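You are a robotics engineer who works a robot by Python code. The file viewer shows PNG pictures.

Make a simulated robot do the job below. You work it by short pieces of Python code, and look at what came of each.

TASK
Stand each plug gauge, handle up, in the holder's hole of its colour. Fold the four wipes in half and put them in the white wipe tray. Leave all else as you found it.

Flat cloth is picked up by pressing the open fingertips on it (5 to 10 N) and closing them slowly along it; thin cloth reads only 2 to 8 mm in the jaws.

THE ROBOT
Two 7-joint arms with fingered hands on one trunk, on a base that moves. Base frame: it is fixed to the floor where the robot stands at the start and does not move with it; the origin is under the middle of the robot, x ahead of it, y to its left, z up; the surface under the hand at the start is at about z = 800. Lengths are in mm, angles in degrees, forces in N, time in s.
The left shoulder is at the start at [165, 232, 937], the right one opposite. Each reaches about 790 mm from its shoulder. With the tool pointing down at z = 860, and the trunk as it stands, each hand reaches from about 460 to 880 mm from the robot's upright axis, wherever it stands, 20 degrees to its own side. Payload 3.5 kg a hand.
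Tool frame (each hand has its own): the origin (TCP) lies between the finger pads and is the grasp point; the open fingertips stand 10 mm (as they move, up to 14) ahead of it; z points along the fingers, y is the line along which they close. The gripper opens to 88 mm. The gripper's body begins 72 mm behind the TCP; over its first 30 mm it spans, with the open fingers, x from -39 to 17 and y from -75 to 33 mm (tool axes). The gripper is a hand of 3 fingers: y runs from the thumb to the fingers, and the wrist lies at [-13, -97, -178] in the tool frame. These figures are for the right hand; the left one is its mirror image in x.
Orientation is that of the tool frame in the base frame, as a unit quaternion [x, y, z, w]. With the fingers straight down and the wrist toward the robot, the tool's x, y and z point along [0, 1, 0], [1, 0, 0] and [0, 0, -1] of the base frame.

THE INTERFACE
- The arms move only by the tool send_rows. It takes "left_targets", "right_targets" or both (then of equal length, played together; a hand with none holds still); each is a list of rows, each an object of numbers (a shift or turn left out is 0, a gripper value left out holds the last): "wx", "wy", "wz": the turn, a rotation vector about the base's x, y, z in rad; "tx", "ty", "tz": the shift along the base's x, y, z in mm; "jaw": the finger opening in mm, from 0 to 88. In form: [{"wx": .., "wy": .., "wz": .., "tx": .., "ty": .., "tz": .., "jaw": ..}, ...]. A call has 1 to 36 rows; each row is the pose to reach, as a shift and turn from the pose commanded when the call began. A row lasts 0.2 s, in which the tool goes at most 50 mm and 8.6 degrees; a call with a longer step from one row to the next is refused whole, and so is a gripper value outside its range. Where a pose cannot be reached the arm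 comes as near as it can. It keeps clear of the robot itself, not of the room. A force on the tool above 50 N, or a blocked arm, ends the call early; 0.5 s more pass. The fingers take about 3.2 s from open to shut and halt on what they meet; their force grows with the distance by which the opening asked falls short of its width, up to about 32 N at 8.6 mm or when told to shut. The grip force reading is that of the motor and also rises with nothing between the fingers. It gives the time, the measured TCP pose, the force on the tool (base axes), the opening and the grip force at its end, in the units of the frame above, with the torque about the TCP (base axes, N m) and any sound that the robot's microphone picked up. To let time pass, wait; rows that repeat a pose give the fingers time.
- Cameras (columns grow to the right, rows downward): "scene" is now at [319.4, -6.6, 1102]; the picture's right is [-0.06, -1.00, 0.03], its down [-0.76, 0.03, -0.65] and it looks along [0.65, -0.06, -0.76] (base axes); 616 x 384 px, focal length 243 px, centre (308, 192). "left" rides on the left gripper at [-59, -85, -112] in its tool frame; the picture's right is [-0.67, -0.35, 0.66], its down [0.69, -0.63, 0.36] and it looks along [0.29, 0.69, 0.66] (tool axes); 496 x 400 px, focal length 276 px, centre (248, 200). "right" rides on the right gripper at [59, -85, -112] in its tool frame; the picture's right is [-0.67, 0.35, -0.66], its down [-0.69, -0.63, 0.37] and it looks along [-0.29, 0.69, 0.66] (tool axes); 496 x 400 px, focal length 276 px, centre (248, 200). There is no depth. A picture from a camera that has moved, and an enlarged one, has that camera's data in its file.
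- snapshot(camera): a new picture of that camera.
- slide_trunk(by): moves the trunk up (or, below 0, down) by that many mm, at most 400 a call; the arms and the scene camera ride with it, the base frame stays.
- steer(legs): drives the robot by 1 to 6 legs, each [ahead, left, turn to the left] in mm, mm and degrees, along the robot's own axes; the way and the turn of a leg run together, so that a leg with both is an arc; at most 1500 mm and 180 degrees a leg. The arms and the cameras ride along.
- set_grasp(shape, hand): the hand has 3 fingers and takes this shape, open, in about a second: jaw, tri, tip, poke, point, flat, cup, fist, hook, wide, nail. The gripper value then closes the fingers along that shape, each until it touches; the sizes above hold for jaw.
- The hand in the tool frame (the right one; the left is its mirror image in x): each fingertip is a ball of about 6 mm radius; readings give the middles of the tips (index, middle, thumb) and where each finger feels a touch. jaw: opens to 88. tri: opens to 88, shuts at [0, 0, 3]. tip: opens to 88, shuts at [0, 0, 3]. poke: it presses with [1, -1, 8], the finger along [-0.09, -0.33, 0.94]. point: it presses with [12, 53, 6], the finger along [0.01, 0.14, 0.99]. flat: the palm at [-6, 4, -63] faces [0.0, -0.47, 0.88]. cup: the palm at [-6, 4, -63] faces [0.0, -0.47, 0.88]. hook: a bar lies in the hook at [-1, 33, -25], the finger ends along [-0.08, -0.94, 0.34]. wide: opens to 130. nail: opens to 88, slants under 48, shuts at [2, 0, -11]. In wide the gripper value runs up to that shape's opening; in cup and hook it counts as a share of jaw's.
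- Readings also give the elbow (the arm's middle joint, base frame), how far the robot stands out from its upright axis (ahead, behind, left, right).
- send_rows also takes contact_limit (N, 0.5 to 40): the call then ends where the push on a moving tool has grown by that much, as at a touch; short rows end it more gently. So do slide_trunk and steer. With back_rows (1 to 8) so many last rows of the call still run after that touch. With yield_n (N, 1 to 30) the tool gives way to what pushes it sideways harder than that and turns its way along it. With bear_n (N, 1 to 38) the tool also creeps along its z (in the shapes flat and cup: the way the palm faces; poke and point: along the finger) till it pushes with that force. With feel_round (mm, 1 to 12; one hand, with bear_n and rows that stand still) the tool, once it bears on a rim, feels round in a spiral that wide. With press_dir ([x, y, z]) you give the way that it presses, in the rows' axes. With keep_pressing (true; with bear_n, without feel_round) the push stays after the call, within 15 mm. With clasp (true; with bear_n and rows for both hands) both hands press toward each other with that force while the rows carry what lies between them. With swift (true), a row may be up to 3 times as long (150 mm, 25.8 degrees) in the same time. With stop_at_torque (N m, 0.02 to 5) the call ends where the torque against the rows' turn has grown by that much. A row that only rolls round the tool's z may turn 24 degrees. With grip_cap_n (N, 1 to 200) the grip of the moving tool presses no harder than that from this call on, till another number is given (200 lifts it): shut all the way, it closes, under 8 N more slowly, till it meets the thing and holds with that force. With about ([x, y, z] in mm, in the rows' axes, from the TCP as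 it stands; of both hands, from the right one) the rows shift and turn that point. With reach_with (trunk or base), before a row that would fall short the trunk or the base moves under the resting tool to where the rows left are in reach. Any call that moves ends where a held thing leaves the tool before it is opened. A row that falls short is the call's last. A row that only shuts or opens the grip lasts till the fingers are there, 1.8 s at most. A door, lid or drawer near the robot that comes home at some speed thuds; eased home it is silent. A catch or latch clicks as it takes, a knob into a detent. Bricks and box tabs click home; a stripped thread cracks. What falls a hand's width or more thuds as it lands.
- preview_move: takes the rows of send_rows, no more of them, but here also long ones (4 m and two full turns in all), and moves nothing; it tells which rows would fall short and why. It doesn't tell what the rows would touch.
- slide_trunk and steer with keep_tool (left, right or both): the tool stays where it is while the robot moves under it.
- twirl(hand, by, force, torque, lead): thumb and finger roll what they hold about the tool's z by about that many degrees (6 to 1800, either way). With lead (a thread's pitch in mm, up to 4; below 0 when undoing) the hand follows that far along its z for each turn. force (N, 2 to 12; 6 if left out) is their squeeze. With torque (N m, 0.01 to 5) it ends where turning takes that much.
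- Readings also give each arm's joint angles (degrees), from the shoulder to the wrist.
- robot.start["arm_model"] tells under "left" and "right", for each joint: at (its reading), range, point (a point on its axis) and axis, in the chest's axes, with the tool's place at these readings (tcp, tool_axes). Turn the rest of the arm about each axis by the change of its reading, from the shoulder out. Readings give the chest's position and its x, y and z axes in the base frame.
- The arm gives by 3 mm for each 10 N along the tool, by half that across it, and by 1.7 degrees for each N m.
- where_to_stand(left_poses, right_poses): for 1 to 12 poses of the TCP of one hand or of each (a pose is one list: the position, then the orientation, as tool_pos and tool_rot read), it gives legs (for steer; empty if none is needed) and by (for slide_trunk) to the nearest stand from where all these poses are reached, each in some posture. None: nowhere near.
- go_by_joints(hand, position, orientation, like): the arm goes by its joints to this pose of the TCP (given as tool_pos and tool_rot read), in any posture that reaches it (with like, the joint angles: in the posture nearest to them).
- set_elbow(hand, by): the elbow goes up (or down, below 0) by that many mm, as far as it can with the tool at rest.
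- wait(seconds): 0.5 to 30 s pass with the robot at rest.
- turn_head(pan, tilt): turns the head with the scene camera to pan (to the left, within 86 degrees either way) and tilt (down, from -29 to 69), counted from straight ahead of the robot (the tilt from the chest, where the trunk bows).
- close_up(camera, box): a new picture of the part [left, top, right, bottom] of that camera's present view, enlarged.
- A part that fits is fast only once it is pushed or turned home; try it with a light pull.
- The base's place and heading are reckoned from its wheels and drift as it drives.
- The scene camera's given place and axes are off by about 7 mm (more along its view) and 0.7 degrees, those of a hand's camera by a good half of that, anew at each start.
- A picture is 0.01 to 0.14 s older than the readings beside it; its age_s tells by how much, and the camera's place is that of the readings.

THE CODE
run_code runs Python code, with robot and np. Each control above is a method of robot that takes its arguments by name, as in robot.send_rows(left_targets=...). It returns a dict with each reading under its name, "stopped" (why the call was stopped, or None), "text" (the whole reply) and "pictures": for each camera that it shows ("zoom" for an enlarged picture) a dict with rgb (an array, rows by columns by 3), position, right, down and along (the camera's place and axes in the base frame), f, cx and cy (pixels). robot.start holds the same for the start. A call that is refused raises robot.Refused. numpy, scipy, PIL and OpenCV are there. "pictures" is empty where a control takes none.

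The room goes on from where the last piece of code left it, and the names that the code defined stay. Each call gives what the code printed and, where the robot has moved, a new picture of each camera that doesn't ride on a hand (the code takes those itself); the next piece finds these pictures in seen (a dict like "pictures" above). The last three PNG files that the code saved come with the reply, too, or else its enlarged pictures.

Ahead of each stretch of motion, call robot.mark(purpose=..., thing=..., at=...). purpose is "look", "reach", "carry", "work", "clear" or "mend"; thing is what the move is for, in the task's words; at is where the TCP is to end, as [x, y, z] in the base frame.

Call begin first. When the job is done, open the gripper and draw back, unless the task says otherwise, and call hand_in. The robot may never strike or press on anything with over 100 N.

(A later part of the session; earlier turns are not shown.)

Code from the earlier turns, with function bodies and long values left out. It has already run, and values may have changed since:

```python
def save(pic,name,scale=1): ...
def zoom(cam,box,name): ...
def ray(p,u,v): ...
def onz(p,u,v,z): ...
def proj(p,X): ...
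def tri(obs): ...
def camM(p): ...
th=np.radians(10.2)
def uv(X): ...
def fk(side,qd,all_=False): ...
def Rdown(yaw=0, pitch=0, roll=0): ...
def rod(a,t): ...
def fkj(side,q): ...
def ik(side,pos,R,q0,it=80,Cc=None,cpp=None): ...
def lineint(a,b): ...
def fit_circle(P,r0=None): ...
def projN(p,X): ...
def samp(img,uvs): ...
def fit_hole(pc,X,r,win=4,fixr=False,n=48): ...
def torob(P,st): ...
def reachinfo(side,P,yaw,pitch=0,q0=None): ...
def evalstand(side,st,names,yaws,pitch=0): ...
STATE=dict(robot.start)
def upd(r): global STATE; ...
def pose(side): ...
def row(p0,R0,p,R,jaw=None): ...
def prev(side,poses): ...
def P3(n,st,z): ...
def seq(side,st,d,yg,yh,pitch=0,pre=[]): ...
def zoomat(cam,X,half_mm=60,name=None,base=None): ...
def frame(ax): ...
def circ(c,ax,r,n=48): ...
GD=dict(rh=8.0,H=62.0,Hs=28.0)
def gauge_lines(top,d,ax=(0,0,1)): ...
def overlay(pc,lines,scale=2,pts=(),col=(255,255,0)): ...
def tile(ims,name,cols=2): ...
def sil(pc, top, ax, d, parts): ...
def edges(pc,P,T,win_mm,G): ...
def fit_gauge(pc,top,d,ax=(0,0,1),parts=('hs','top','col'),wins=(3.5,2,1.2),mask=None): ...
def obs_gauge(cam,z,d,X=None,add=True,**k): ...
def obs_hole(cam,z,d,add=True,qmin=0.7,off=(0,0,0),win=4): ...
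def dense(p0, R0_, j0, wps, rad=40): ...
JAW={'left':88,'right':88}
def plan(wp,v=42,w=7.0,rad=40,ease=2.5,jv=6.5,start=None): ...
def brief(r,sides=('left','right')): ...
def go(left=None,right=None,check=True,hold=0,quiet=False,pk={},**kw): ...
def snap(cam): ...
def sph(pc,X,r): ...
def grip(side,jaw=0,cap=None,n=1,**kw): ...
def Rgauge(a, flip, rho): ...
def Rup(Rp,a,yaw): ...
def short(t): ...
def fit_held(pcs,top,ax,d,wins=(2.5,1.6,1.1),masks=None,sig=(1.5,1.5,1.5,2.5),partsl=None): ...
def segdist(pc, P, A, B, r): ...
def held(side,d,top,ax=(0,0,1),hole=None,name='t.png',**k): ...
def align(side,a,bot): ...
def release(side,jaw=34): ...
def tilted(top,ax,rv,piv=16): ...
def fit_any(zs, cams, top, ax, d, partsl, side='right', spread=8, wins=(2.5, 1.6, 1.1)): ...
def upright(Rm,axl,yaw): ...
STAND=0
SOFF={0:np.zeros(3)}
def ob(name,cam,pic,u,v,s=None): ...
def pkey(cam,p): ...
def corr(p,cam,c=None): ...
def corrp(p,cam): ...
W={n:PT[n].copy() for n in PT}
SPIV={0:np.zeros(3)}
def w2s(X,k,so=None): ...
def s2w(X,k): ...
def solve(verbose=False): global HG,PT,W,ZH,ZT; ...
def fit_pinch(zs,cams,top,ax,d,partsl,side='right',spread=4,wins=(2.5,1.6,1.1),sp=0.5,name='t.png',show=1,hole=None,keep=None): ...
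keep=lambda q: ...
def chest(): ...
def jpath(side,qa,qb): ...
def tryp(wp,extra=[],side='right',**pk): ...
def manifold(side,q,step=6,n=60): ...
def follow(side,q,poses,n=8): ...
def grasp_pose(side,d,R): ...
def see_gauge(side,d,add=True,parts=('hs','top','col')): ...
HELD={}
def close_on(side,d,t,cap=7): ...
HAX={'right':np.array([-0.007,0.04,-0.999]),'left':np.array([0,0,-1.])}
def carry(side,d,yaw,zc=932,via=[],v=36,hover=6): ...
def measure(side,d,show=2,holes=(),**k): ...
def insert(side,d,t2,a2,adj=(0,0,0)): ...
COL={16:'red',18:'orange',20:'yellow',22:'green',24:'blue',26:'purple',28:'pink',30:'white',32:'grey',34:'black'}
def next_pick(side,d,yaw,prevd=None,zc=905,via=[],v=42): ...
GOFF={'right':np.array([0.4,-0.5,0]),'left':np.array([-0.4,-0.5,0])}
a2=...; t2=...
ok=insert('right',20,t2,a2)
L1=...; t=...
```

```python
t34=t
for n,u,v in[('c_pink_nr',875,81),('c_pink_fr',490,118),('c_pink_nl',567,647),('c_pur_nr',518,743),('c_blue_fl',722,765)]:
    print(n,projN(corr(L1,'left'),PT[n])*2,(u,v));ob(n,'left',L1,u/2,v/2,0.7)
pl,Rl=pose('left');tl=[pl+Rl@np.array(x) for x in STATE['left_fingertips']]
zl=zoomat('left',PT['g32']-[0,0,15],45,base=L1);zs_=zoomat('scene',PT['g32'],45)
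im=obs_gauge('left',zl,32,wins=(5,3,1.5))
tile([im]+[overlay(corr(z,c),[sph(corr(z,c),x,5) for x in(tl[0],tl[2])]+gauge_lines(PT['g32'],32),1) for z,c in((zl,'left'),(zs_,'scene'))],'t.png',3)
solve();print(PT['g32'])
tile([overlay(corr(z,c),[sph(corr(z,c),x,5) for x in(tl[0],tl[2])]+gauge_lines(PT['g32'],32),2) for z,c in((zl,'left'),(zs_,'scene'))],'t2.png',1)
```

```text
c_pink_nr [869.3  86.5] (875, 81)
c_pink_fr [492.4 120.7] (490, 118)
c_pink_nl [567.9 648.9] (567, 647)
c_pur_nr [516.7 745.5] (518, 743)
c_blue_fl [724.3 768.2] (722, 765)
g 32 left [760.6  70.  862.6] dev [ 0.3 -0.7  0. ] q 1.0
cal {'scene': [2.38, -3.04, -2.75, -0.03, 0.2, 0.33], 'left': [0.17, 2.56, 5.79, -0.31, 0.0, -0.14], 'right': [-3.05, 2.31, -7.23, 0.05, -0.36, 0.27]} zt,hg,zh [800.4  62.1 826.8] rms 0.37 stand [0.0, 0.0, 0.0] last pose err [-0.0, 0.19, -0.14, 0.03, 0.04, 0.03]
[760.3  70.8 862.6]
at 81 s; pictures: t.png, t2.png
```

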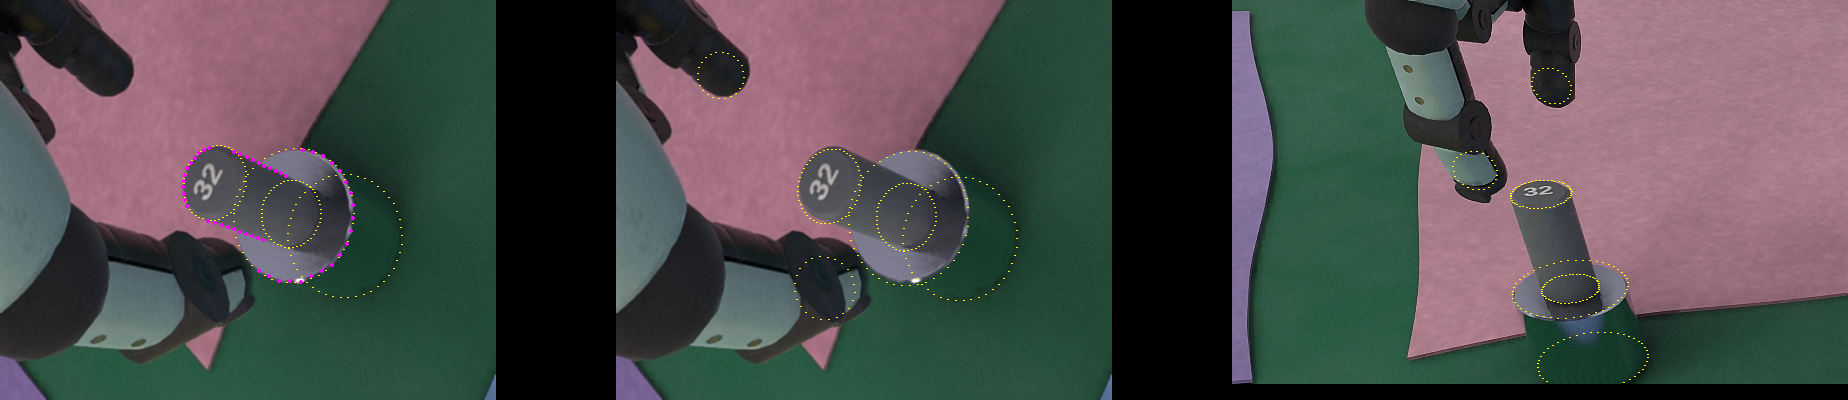

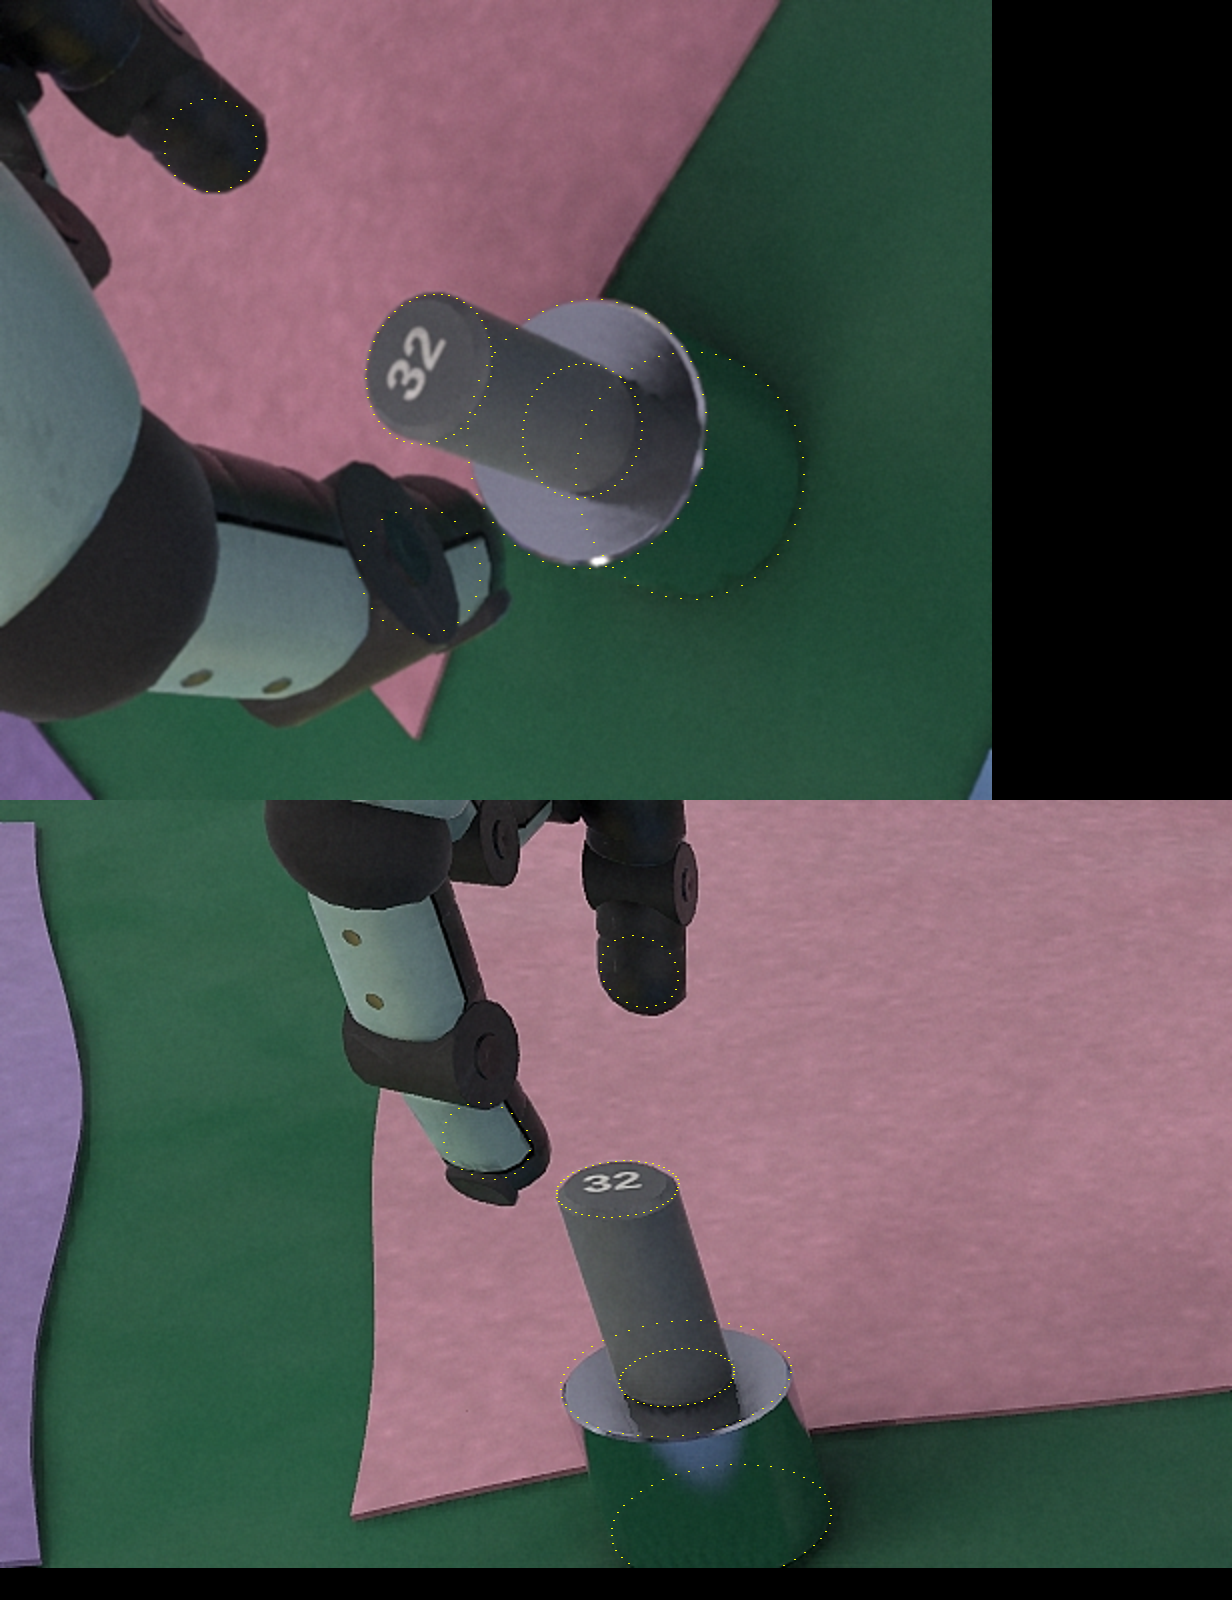

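```python
tl_=grasp_pose('left',32,Rdown(-15))
robot.mark(purpose='reach',thing='grey plug gauge 32 (left hand), black plug gauge 34 (right hand)',at=[float(x) for x in tl_])
r=go(left=[(tl_,Rdown(-15),32)],pk=dict(v=20),hold=1)
t32,q,im=see_gauge('left',32);t34,q2,im2=see_gauge('right',34,add=False);tile([im,im2],'t.png')
def close_both(ts,cap):
    rows={};sh={}
    for s,t in ts.items():
        p,Rm=pose(s);e=Rm.T@(t-p)-GOFF[s];e[2]=0;sh[s]=Rm@e if(abs(e[0])>0.8 or abs(e[1])>1.5) else np.zeros(3);assert np.linalg.norm(sh[s])<4
    pre=any(v.any() for v in sh.values())
    for s in ts:
        b=dict(tx=float(sh[s][0]),ty=float(sh[s][1]));rows[s+'_targets']=([b] if pre else [])+[dict(b,jaw=0)]
    r=upd(robot.send_rows(**rows,grip_cap_n=cap))
    for s,t in ts.items():
        JAW[s]=0;p,Rm=pose(s);HELD[s]=Rm.T@(t-p);print(s,'shift',sh[s],'top in tool',HELD[s],'touch',r.get(s+'_touch'),'tips',r[s+'_fingertips'],'gf',r[s+'_finger_force'])
if min(q,q2)>0.6: close_both({'left':t32,'right':t34},7.9)
```

```text
rows 5 t=82.6 stopped=None
 left: pos [760.7, 70.7, 849.8] z-axis [0.0, 0.0, -1.0] yaw -15.0 F [-0.9, -0.5, -1.2] T [-0.09, -0.16, 0.24] w 31.4 gf 0.0 tips [[0.2, 21.7, 3.0], [7.2, -2.8, -39.6], [-0.1, -23.3, 3.3]] q [106.8, 37.6, -44.6, 65.8, 84.9, -97.1, 59.1]
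 left joints allow a turn about the tool's z of: [50.0, -70.0]
 robot x, y, heading: [-0.1, -1.0, 0.3]
 chest position: [106.6, -0.6, 934.5]
seen g 32 [760.2  70.7 862.6] dev [-0.1 -0.1  0. ] q 0.91 in tool [ -0.1  -0.4 -12.8]
seen g 34 [ 555.4 -200.2  862.5] dev [-0.6 -0.1  0. ] q 0.83 in tool [  0.6  -0.8 -12.7]
left shift [0. 0. 0.] top in tool [ -0.3  -0.4 -13. ] touch [[0.7, 8.0, 2.6], None, [1.0, -7.5, 2.0]] tips [[-0.9, 11.0, 3.7], [6.7, -3.0, -44.5], [0.5, -11.7, 2.1]] gf 7.8
right shift [0. 0. 0.] top in tool [  0.7  -0.7 -12.8] touch [[1.2, 4.9, 4.2], None, [0.0, -9.4, 2.5]] tips [[0.9, 8.9, 3.7], [-7.2, -3.4, -43.9], [0.1, -13.8, 3.6]] gf 7.7
at 84 s; pictures: scene, t.png
```

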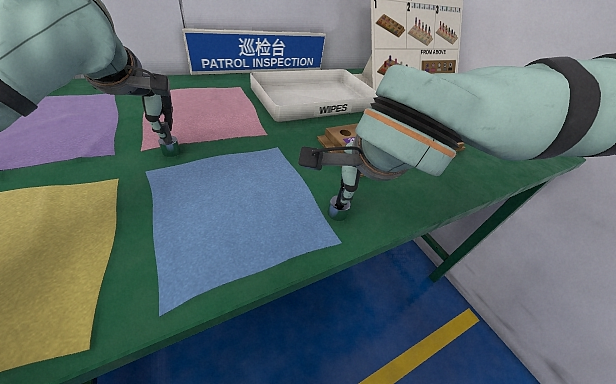

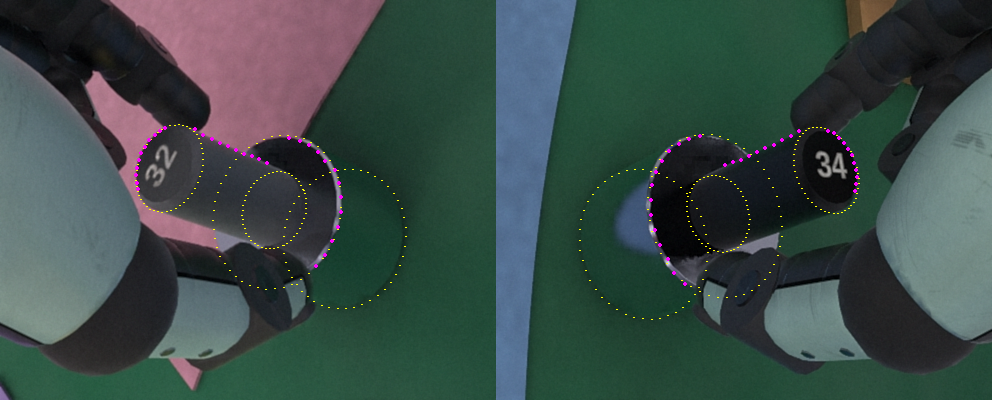

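```python
U={n:uv(W[n]) for n in W}
print({n:U[n][:2].round().tolist() for n in U if n[0] in'gh'})
hv=W['h24']-W['h16'];print('holder angle',np.degrees(np.arctan2(hv[1],hv[0]))+90)
def aim(side,P,k=1.0):
    sh=np.array([165,232 if side=='left' else -232]);d=P[:2]-sh;return float(np.degrees(np.arctan2(d[1],d[0])))*k
for st in[(180,-105,-42),(180,-120,-38),(180,-80,-30),(180,-110,-30),(180,-190,-32)]:
    print(st)
    for d in(26,30,16,24):
        P=P3('g%d'%d,st,849);y=aim('left',P)
        y=y*0.85 if d!=24 else y*0.6
        print('   g',d,P[:2].round(),round(y),short(prev('left',[(np.r_[650,300,920],Rdown(y/2)),(P+[0,0,45],Rdown(y)),(P,Rdown(y))]))[:120])
    print('   holes',{d:P3('h%d'%d,st,0)[:2].round().tolist() for d in(24,32,34,30,26,16)})
```

```text
{'g16': [1057.0, 224.0], 'g18': [495.0, -373.0], 'g20': [739.0, -180.0], 'g22': [750.0, -234.0], 'g24': [750.0, 203.0], 'g26': [1079.0, 63.0], 'g28': [705.0, -293.0], 'g30': [1078.0, 165.0], 'g32': [761.0, -65.0], 'g34': [512.0, -295.0], 'h16': [620.0, -426.0], 'h18': [620.0, -488.0], 'h20': [620.0, -550.0], 'h22': [620.0, -612.0], 'h24': [620.0, -674.0], 'h26': [695.0, -426.0], 'h28': [695.0, -488.0], 'h30': [695.0, -550.0], 'h32': [695.0, -612.0], 'h34': [695.0, -675.0]}
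holder angle 10.112579539139588
(180, -105, -42)
   g 26 [555. 727.] 44 every row is in reach
   g 30 [487. 802.] 51 every row is in reach
   g 16 [431. 831.] 56 every row is in reach
   g 24 [218. 610.] 49 every row is in reach
   holes {24: [708.0, -129.0], 32: [722.0, -33.0], 34: [764.0, -79.0], 30: [681.0, 14.0], 26: [598.0, 106.0], 16: [542.0, 56.0]}
(180, -120, -38)
   g 26 [596. 698.] 40 every row is in reach
   g 30 [532. 778.] 48 every row is in reach
   g 16 [479. 811.] 52 every row is in reach
   g 24 [251. 606.] 46 every row is in reach
   holes {24: [688.0, -166.0], 32: [709.0, -71.0], 34: [747.0, -120.0], 30: [671.0, -22.0], 26: [595.0, 76.0], 16: [535.0, 30.0]}
(180, -80, -30)
   g 26 [707. 574.] 27 every row is in reach
   g 30 [655. 661.] 35 every row is in reach
   g 16 [607. 702.] 40 every row is in reach
   g 24 [352. 530.] 35 every row is in reach
   holes {24: [678.0, -295.0], 32: [712.0, -204.0], 34: [743.0, -257.0], 30: [681.0, -150.0], 26: [619.0, -42.0], 16: [554.0, -79.0]}
(180, -110, -30)
   g 26 [692. 600.] 30 every row is in reach
   g 30 [640. 687.] 37 every row is in reach
   g 16 [592. 728.] 42 every row is in reach
   g 24 [337. 556.] 37 every row is in reach
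   holes {24: [663.0, -269.0], 32: [697.0, -178.0], 34: [728.0, -232.0], 30: [666.0, -124.0], 26: [604.0, -16.0], 16: [539.0, -53.0]}
(180, -190, -32)
   g 26 [628. 691.] 38 every row is in reach
   g 30 [574. 777.] 45 left : row 2, 3 (row 2: the arm is stretched; short by 19.0 mm and 1.0 degrees; no clear posture reaches the last pose f
   g 16 [524. 816.] 50 left : row 2, 3 (row 2: the arm is stretched; short by 26.0 mm and 1.0 degrees; no clear posture reaches the last pose f
   g 24 [275. 635.] 45 every row is in reach
   holes {24: [630.0, -178.0], 32: [660.0, -85.0], 34: [693.0, -138.0], 30: [628.0, -33.0], 26: [562.0, 73.0], 16: [498.0, 33.0]}
at 84 s; pictures: scene
```

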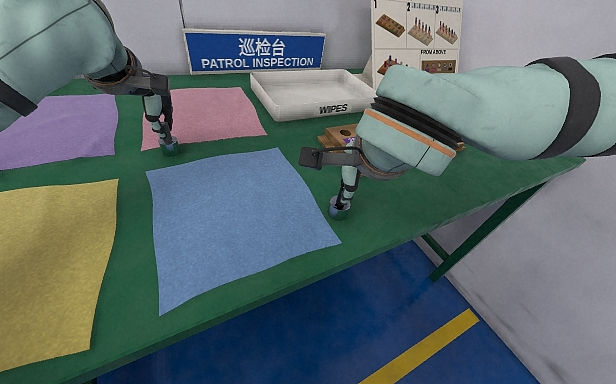

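```python
pr,Rr=pose('right');pl,Rl=pose('left')
def fromuv(u,v): return np.array([u*np.cos(th)-v*np.sin(th),u*np.sin(th)+v*np.cos(th)])
def robpose():
    Cc,cpp=chest();hd=np.arctan2(-Cc[0,1],Cc[1,1]);x,y,h=STATE['robot x, y, heading'];return np.array([x,y]),np.degrees(hd)
def leg_to(st):
    # st in table coordinates of the map -> one arc
    P=w2s(np.r_[fromuv(st[0],st[1]),0],STAND)[:2];H=st[2]+np.degrees(th)+SOFF[STAND][2];p,hd=robpose()
    t=np.radians(H-hd);a=-np.radians(hd)-t/2;d=P-p;s=np.sinc(t/2/np.pi)
    return [float((d[0]*np.cos(a)-d[1]*np.sin(a))/s),float((d[0]*np.sin(a)+d[1]*np.cos(a))/s),float(np.degrees(t))]
h34=w2s(W['h34'],0)
robot.mark(purpose='carry',thing='black plug gauge 34 and grey plug gauge 32 to the holder',at=[float(h34[0]),float(h34[1]),857])
r=go(right=[(np.r_[pr[:2],900],None,None),((680,-170,938),Rdown(-8),None)],left=[(np.r_[pl[:2],900],None,None),((700,150,938),Rdown(-15),None)],pk=dict(v=28,rad=30))
ST2=(180,-115,-40);lg=leg_to(ST2);print(lg)
```

```text
rows 9 t=87.2 stopped=None
 left: pos [700.0, 150.5, 937.6] z-axis [-0.002, -0.001, -1.0] yaw -15.0 F [-0.3, -1.3, -2.4] T [-0.03, -0.07, 0.09] w 10.6 gf 7.8 tips [[-0.9, 11.0, 3.7], [6.8, -2.5, -48.8], [-0.2, -11.6, 1.8]] q [108.5, 54.3, -39.5, 82.9, 103.7, -112.9, 68.2]
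 right: pos [680.3, -169.6, 937.4] z-axis [-0.0, -0.003, -1.0] yaw -7.9 F [-0.8, 1.9, -3.0] T [-0.36, -0.38, 0.02] w 8.9 gf 8.2 tips [[0.9, 8.9, 3.7], [-6.7, -2.0, -49.0], [0.2, -13.8, 1.7]] q [146.2, 66.0, -100.5, 91.0, -117.5, 86.6, -141.2]
 left_touch: [[-0.3, 7.4, 3.1], None, [-0.4, -8.2, 3.0]]
 right_touch: [[2.3, 6.5, 4.3], None, [0.8, -9.5, 1.9]]
 left joints allow a turn about the tool's z of: [80.0, -100.0]
 right joints allow a turn about the tool's z of: [100.0, -20.0]
 robot x, y, heading: [-0.1, -1.0, 0.3]
 chest position: [107.4, 0.0, 934.4]
[214.02907517507523, -27.096813078055053, -29.800000000000004]
at 87 s; pictures: scene
```

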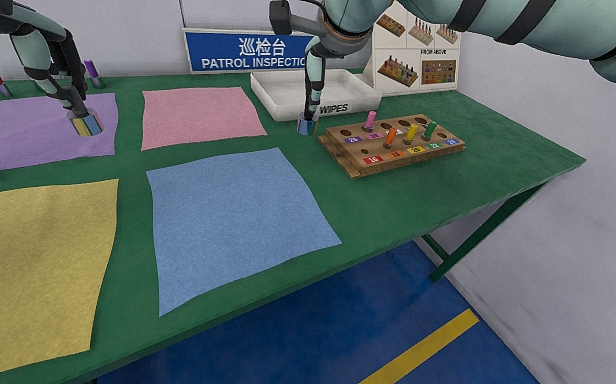

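```python
HAX={'right':np.array([-0.01,0.06,-1]),'left':np.array([0.01,0.04,-1.])}
ims=[]
for s,d in(('left',32),('right',34)):
    t2,a2=measure(s,d,show=1,name='m_%s.png'%s);p,Rm=pose(s);HELD[s]=Rm.T@(t2-p);HAX[s]=Rm.T@a2
okk=all(abs(HELD[s][0])<2.2 for s in HELD)
if okk:
    r=upd(robot.steer(legs=[lg]));brief(r)
```

```text
q 0.79 x [ 1.5  0.8 -1.4  0.7  0.8] tilt [1.6 0.8] in tool [  1.    0.5 -11.6] [0.018, 0.023, -1.0] bottom-hole [-93.1 630.   61.4]
q 0.74 x [-1.3  1.  -0.5  1.1  2. ] tilt [1.4 0.2] in tool [  1.8  -2.8 -12.3] [0.005, 0.023, -1.0] bottom-hole [-127.   373.2   61.9]
t=89.5 stopped=None
 left: pos [879.3, -301.2, 936.7] z-axis [-0.003, 0.001, -1.0] yaw -45.0 F [-0.8, 0.5, -2.2] T [-0.33, 0.1, 0.08] w 10.6 gf 7.7 tips [[-0.9, 11.0, 3.7], [6.8, -2.5, -48.8], [-0.2, -11.6, 1.8]] q [108.5, 54.2, -39.5, 82.9, 103.7, -112.8, 68.2]
 right: pos [702.1, -568.9, 936.5] z-axis [-0.005, 0.002, -1.0] yaw -37.9 F [-0.3, 0.9, -1.7] T [-0.26, 0.07, 0.13] w 8.9 gf 7.9 tips [[0.9, 8.9, 3.7], [-6.7, -2.0, -49.0], [0.2, -13.8, 1.7]] q [146.2, 66.1, -100.5, 90.8, -117.3, 86.6, -141.4]
 left_touch: [[0.5, 8.2, 3.0], None, [-0.1, -8.2, 2.9]]
 right_touch: [[1.4, 4.9, 3.7], None, [1.4, -9.9, 1.5]]
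 robot x, y, heading: [199.2, -81.1, -30.0]
 chest position: [290.6, -135.4, 934.2]
at 89 s; pictures: scene, m_left.png, m_right.png
```

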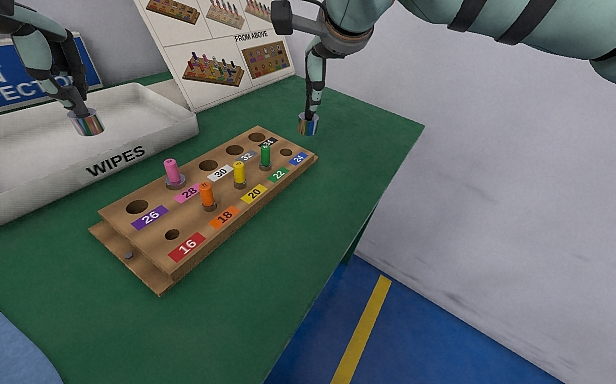

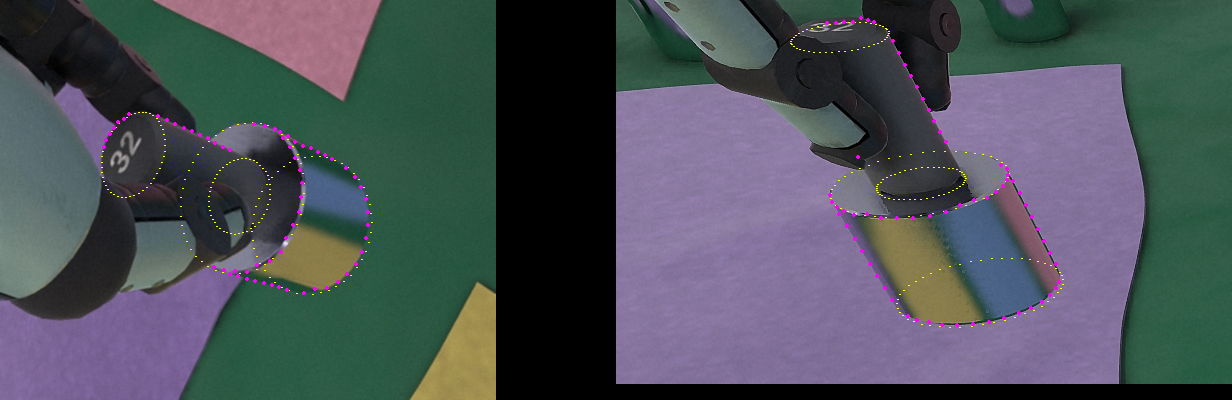

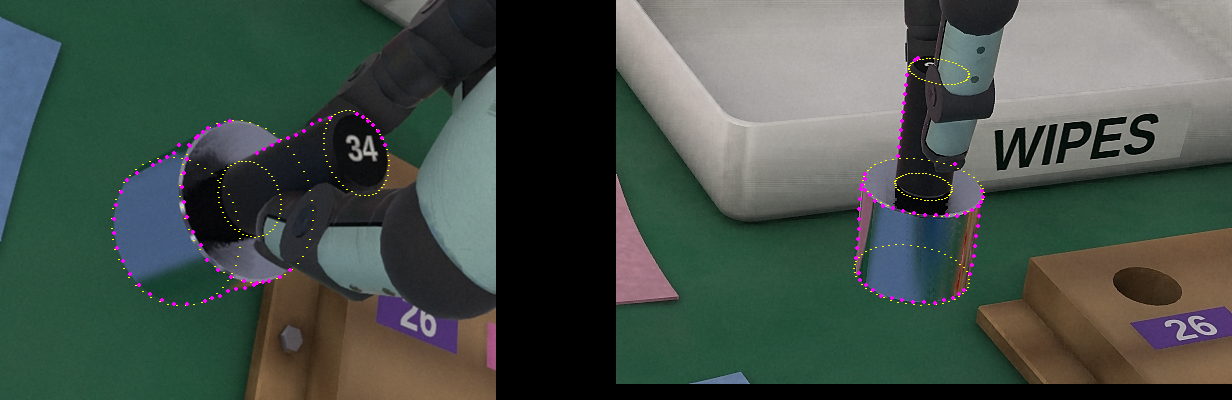

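```python
def new_stand():
    global STAND,PT
    old=STAND;piv=np.r_[STATE['robot x, y, heading'][:2],0.];STAND=len(SOFF);SPIV[STAND]=piv
    q=w2s(piv,old)-piv;SOFF[STAND]=np.array([q[0],q[1],SOFF[old][2]]);PT={n:w2s(W[n],STAND) for n in W}
new_stand()
S5=snap('scene');z=zoomat('scene',(PT['h20']+PT['h30'])/2,110,base=S5)
for d in(16,26,30,32,34,24): obs_hole('scene',z,d,win=7,qmin=0.8)
solve()
L2=snap('left');R6=snap('right')
ims=[overlay(corr(z,'scene'),[circ(PT['h%d'%d],(0,0,1),d/2+.6) for d in range(16,35,2)],1)]
for c,b in(('left',L2),('right',R6)): ims.append(overlay(corr(b,c),[circ(PT['h%d'%d],(0,0,1),d/2+.6) for d in range(16,35,2)],1))
tile(ims,'t.png',3)
```

```text
h 16 scene [ 689.6 -309.3  826.8] dev [ 3.6 -0.1  0. ] q 1.0
h 26 scene [ 763.2 -296.1  826.8] dev [3.4 0.2 0. ] q 1.0
h 30 scene [ 785.1 -417.9  826.8] dev [3.6 0.5 0. ] q 0.98
h 32 scene [ 796.1 -478.9  826.8] dev [3.9 0.7 0. ] q 0.98
h 34 scene [ 807.  -539.9  826.8] dev [3.7 1.  0. ] q 0.92
h 24 scene [ 733.4 -553.1  826.8] dev [3.8 0.8 0. ] q 0.98
cal {'scene': [2.55, -3.14, -2.88, -0.04, 0.18, 0.35], 'left': [0.0, 2.51, 5.66, -0.32, -0.01, -0.12], 'right': [-2.98, 2.36, -7.22, 0.05, -0.38, 0.28]} zt,hg,zh [800.5  62.1 826.7] rms 0.36 stand [3.24, -1.38, 0.16] last pose err [-0.0, 0.0, 0.06, -0.01, -0.01, -0.0]
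at 89 s; pictures: t.png
```

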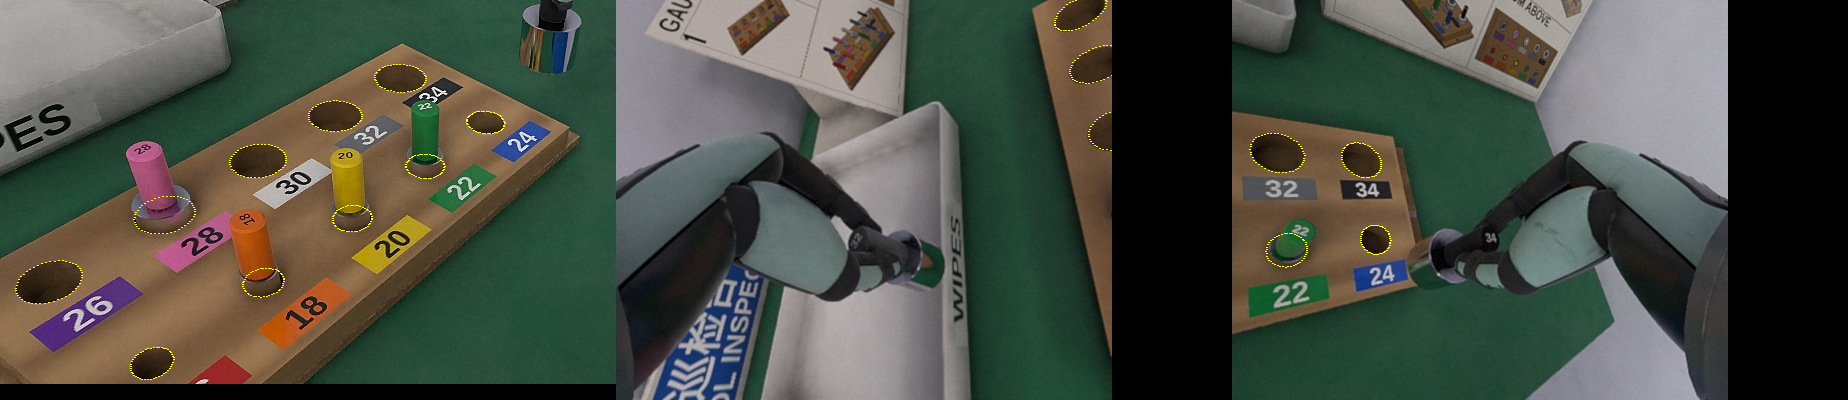

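```python
z=zoomat('right',(PT['h32']+PT['h24'])/2,80,base=R6)
for d in(32,34,24): obs_hole('right',z,d,qmin=0.8)
solve()
r=carry('right',34,-36,zc=925)
t2,a2=measure('right',34,holes=(32,30),show=2)
```

```text
h 32 right [ 796.9 -479.4  826.7] dev [ 0.4 -0.3  0. ] q 1.0
h 34 right [ 807.9 -540.4  826.7] dev [ 0.4 -0.2  0. ] q 1.0
h 24 right [ 734.2 -553.6  826.7] dev [ 0.4 -0.1  0. ] q 1.0
cal {'scene': [2.5, -3.19, -2.85, -0.04, 0.18, 0.35], 'left': [-0.02, 2.49, 5.67, -0.32, -0.01, -0.11], 'right': [-2.98, 2.34, -7.27, 0.05, -0.39, 0.28]} zt,hg,zh [800.6  62.1 826.7] rms 0.35 stand [3.46, -1.44, 0.16] last pose err [-0.09, 0.04, 0.0, 0.0, 0.01, 0.0]
rows 8 t=91.9 stopped=None
 right: pos [808.8, -543.8, 882.4] z-axis [0.021, -0.01, -1.0] yaw -36.3 F [0.6, 0.8, -1.6] T [-0.21, 0.18, 0.12] w 8.9 gf 7.9 tips [[0.9, 8.9, 3.7], [-6.7, -2.0, -49.0], [0.2, -13.8, 1.7]] q [136.5, 46.3, -98.7, 67.7, -117.3, 77.6, -141.2]
 left_touch: [[0.2, 8.3, 2.4], None, [0.1, -7.8, 2.1]]
 right_touch: [[2.0, 5.3, 3.5], None, [1.1, -9.6, 1.7]]
 right joints allow a turn about the tool's z of: [50.0, -20.0]
 robot x, y, heading: [199.2, -81.0, -30.0]
 chest position: [290.7, -134.6, 934.3]
h 32 right [ 797.1 -479.3  826.7] dev [0.3 0.1 0. ] q 1.0
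h 30 right [ 788.9 -418.4  826.7] dev [ 3.  -0.2  0. ] q 0.42
cal {'scene': [2.47, -3.21, -2.9, -0.04, 0.18, 0.36], 'left': [-0.06, 2.5, 5.65, -0.32, -0.01, -0.11], 'right': [-2.97, 2.34, -7.29, 0.05, -0.39, 0.28]} zt,hg,zh [800.6  62.1 826.7] rms 0.35 stand [3.55, -1.4, 0.16] last pose err [-0.12, -0.03, -0.01, -0.0, 0.01, -0.0]
q 0.75 x [ 0.3 -1.2 -0.4 -0.  -0.7] tilt [ 0.7 -0. ] in tool [  1.1  -1.7 -11.8] [0.011, 0.033, -0.999] bottom-hole [-0.8 -1.4  6.6]
at 92 s; pictures: scene, t.png
```

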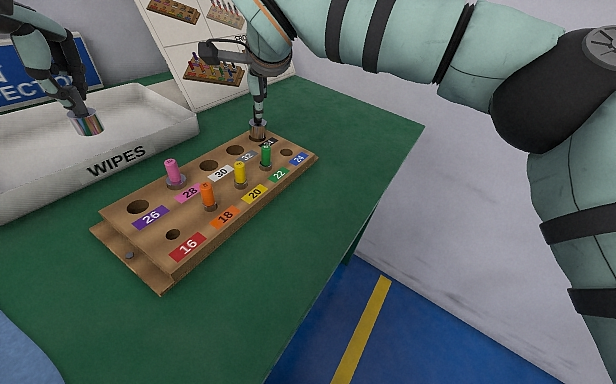

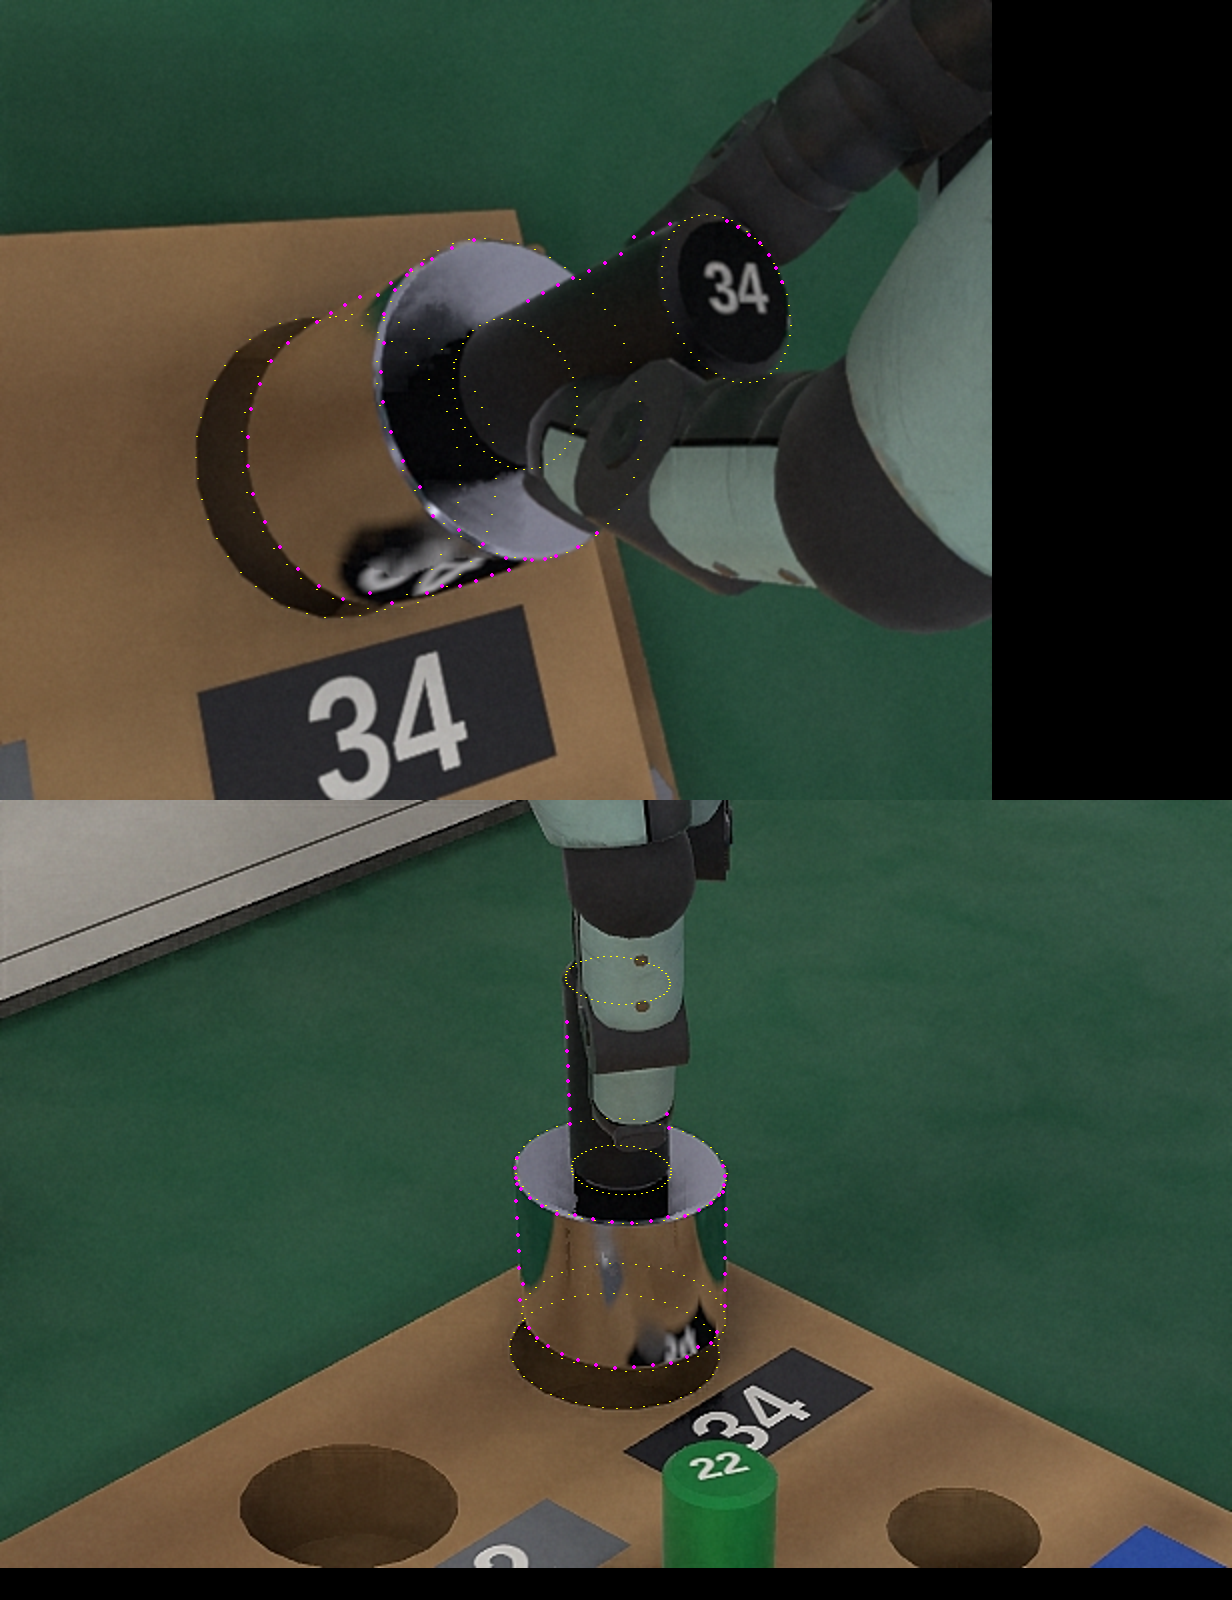

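```python
ok=insert('right',34,t2,a2)
def rob2base(P):
    p,hd=robpose();a=np.radians(hd);return np.array([p[0]+P[0]*np.cos(a)-P[1]*np.sin(a),p[1]+P[0]*np.sin(a)+P[1]*np.cos(a),P[2]])
def base2rob(P):
    p,hd=robpose();a=-np.radians(hd);d=np.array(P[:2])-p;return np.array([d[0]*np.cos(a)-d[1]*np.sin(a),d[0]*np.sin(a)+d[1]*np.cos(a),P[2]])
if ok:
    hd=robpose()[1];park=rob2base([570,-440,950]);p,Rm=pose('right')
    robot.mark(purpose='clear',thing='black plug gauge 34',at=[float(x) for x in park]);release('right',34)
    p,Rm=pose('right');pl,Rl=pose('left');h=PT['h32'];ax=HAX['left']/np.linalg.norm(HAX['left']);Rh=upright(Rdown(hd-22),ax,hd-22)
    tgt=np.r_[h[:2],ZH+6+GD['H']]-Rh@HELD['left']
    robot.mark(purpose='carry',thing='grey plug gauge 32 to the grey hole (right hand draws aside)',at=[float(tgt[0]),float(tgt[1]),857])
    r=go(right=[(np.r_[p[:2],915],None,None),(rob2base([640,-330,940]),Rdown(hd-25),None),(park,Rdown(hd-35),None),(park,None,None)],
         left=[(pl+[0,0,-0.5],None,None),((pl+np.r_[tgt[:2],935])/2,None,None),(np.r_[tgt[:2],932],Rh,None),(tgt,None,None)],pk=dict(rad=25),hold=1)
    t2,a2=measure('left',32,holes=(30,24),show=2)
```

```text
rows 7 t=93.7 stopped=None
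 right: pos [809.0, -541.9, 857.6] z-axis [0.032, -0.011, -0.999] yaw -36.3 F [1.1, 1.5, 0.3] T [-0.38, 0.2, 0.23] w 9.2 gf 8.0 tips [[0.9, 8.9, 3.7], [-6.7, -2.0, -49.0], [0.2, -13.8, 1.7]] q [134.3, 46.8, -98.9, 70.7, -119.5, 75.0, -136.6]
 left_touch: [[0.4, 7.5, 2.8], None, [-0.4, -7.6, 2.1]]
 right_touch: [[2.1, 6.1, 4.5], None, [1.4, -10.2, 2.6]]
 right joints allow a turn about the tool's z of: [60.0, -30.0]
 robot x, y, heading: [199.2, -81.0, -30.0]
 chest position: [290.6, -134.5, 934.4]
lower end vs hole [ -0.    0.5 -18.3]
rows 16 t=99.4 stopped=None
 left: pos [795.7, -481.0, 881.6] z-axis [0.03, -0.002, -1.0] yaw -51.8 F [-0.4, -0.4, -3.2] T [-0.25, 0.03, 0.16] w 10.2 gf 8.3 tips [[-0.9, 11.0, 3.7], [6.8, -2.5, -48.8], [0.2, -11.7, 1.9]] q [115.1, 26.3, -48.3, 64.2, 85.6, -100.0, 65.1]
 right: pos [473.8, -746.6, 949.4] z-axis [0.006, -0.001, -1.0] yaw -64.5 F [0.6, 1.2, 0.2] T [-0.28, 0.05, 0.13] w 34.6 gf 0.0 tips [[-0.4, 23.1, 2.4], [-7.7, -3.0, -40.3], [0.2, -23.6, 1.8]] q [156.4, 106.0, -107.3, 105.6, -134.9, 106.6, -152.9]
 left_touch: [[0.1, 7.8, 2.6], None, [0.8, -8.0, 2.6]]
 left joints allow a turn about the tool's z of: [60.0, -60.0]
 right joints allow a turn about the tool's z of: [110.0, -20.0]
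 robot x, y, heading: [199.2, -81.0, -30.0]
 chest position: [288.9, -135.6, 934.5]
h 30 left [ 786.4 -417.2  826.7] dev [0.4 1.  0. ] q 0.67
h 24 left [ 734.4 -552.8  826.7] dev [0.3 0.8 0. ] q 1.0
cal {'scene': [2.49, -3.23, -2.85, -0.04, 0.17, 0.36], 'left': [-0.05, 2.18, 5.41, -0.34, -0.01, -0.1], 'right': [-2.96, 2.34, -7.29, 0.05, -0.39, 0.29]} zt,hg,zh [800.7  62.  826.7] rms 0.35 stand [3.57, -1.42, 0.17] last pose err [-0.08, -0.18, 0.1, -0.02, 0.0, -0.01]
q 0.78 x [-0.1 -0.4  0.2  0.2  0.1] tilt [-0.2 -0. ] in tool [  0.6   0.7 -11.8] [0.02, 0.018, -1.0] bottom-hole [-0.5 -1.8  5.7]
at 99 s; pictures: scene, t.png
```

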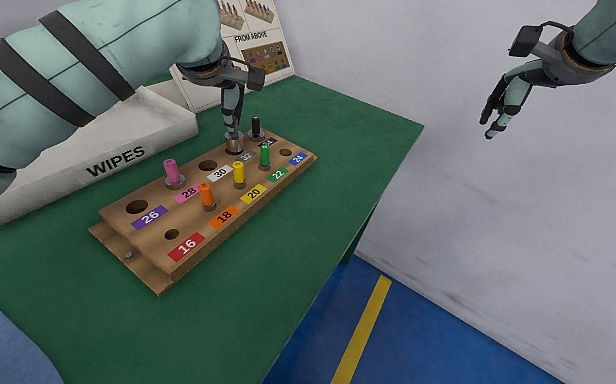

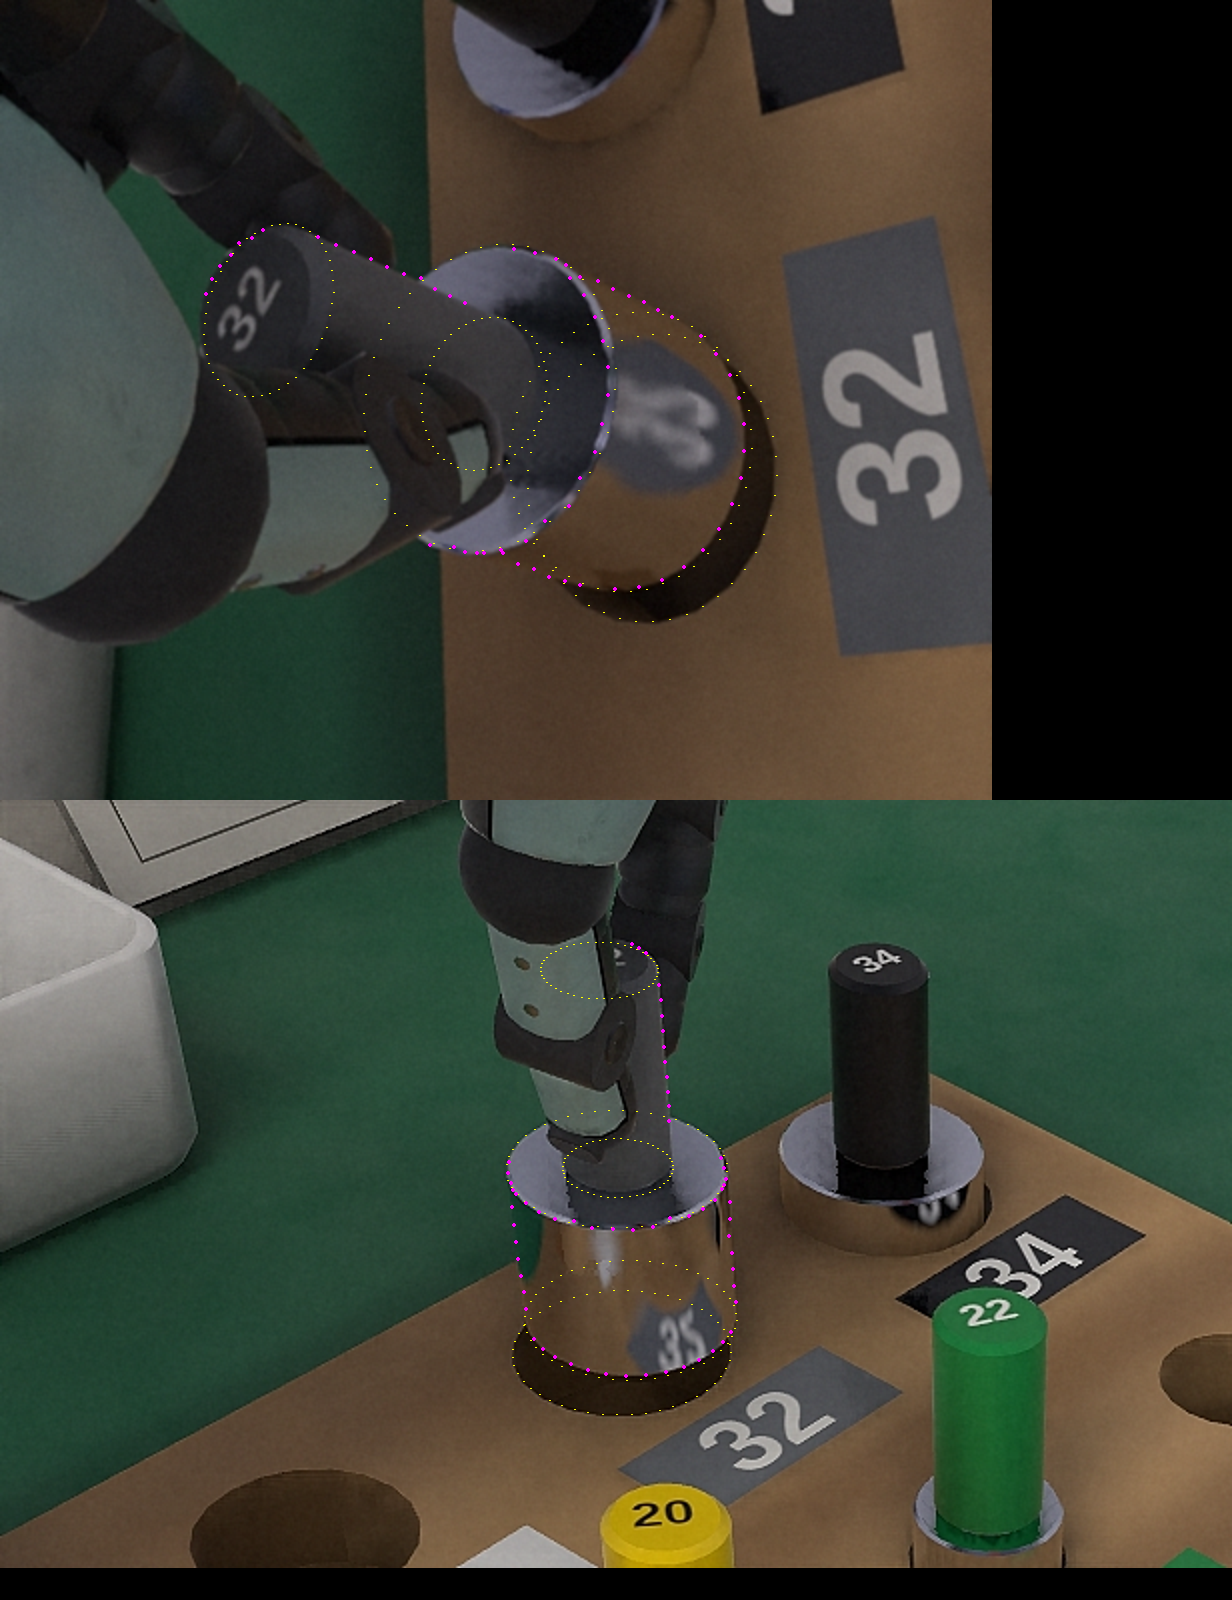

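```python
ok=insert('left',32,t2,a2)
def yawof(R): return float(np.degrees(np.arctan2(R[1,1],R[0,1])))
def arc(side,pa,ya,pb,yb,z,n=3,rmin=440,rmax=600):
    sh=rob2base([165,232 if side=='left' else -232,0])[:2];A=pa[:2]-sh;B=pb[:2]-sh
    a0,a1=np.arctan2(A[1],A[0]),np.arctan2(B[1],B[0]);out=[]
    for t in np.linspace(0,1,n+2)[1:-1]:
        ch=np.linalg.norm(A*(1-t)+B*t);rr=np.clip(ch*1.05,rmin,rmax);a=a0+(a1-a0)*t
        out.append((np.r_[sh+rr*np.array([np.cos(a),np.sin(a)]),z],Rdown(ya+(yb-ya)*t),None))
    return out
hd=robpose()[1];p,Rm=pose('left');g=PT['g24'];h=PT['h24'];print(base2rob(g),base2rob(h))
for yg in(35,50,65):
  for yh in(-25,-40):
    L=[(np.r_[p[:2],905],Rm)]+[x[:2] for x in arc('left',p,yawof(Rm),g,hd+yg,905)]+[(np.r_[g[:2],905],Rdown(hd+yg)),(np.r_[g[:2],849],Rdown(hd+yg)),(np.r_[g[:2],900],Rdown(hd+yg))]+[x[:2] for x in arc('left',g,hd+yg,h,hd+yh,932)]+[(np.r_[h[:2],932],Rdown(hd+yh)),(np.r_[h[:2],857],Rdown(hd+yh))]
    print(yg,yh,short(prev('left',L)))
```

```text
rows 7 t=101.3 stopped=None
 left: pos [796.3, -479.4, 857.8] z-axis [0.025, -0.006, -1.0] yaw -51.8 F [-0.7, -1.1, -2.5] T [-0.14, 0.0, 0.2] w 9.9 gf 8.2 tips [[-0.9, 11.0, 3.7], [6.8, -2.5, -48.8], [0.2, -11.7, 1.9]] q [112.0, 26.9, -48.8, 66.6, 83.5, -97.9, 65.5]
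 left_touch: [[0.1, 8.0, 3.4], None, [1.2, -7.5, 3.1]]
 left joints allow a turn about the tool's z of: [60.0, -60.0]
 robot x, y, heading: [199.2, -81.0, -29.9]
 chest position: [288.7, -135.6, 934.5]
lower end vs hole [ -0.1  -0.2 -18.1]
[231.8 611.4 862.6] [ 699.5 -142.3  826.7]
35 -25 every row is in reach
35 -40 every row is in reach
50 -25 every row is in reach
50 -40 every row is in reach
65 -25 left : row 11, 12 (row 11: joint 2 at its end (1 is at the shoulder); short by 321.0 mm and 22.0 degrees; another posture of the arm reaches the last pose
65 -40 every row is in reach
at 101 s; pictures: scene
```

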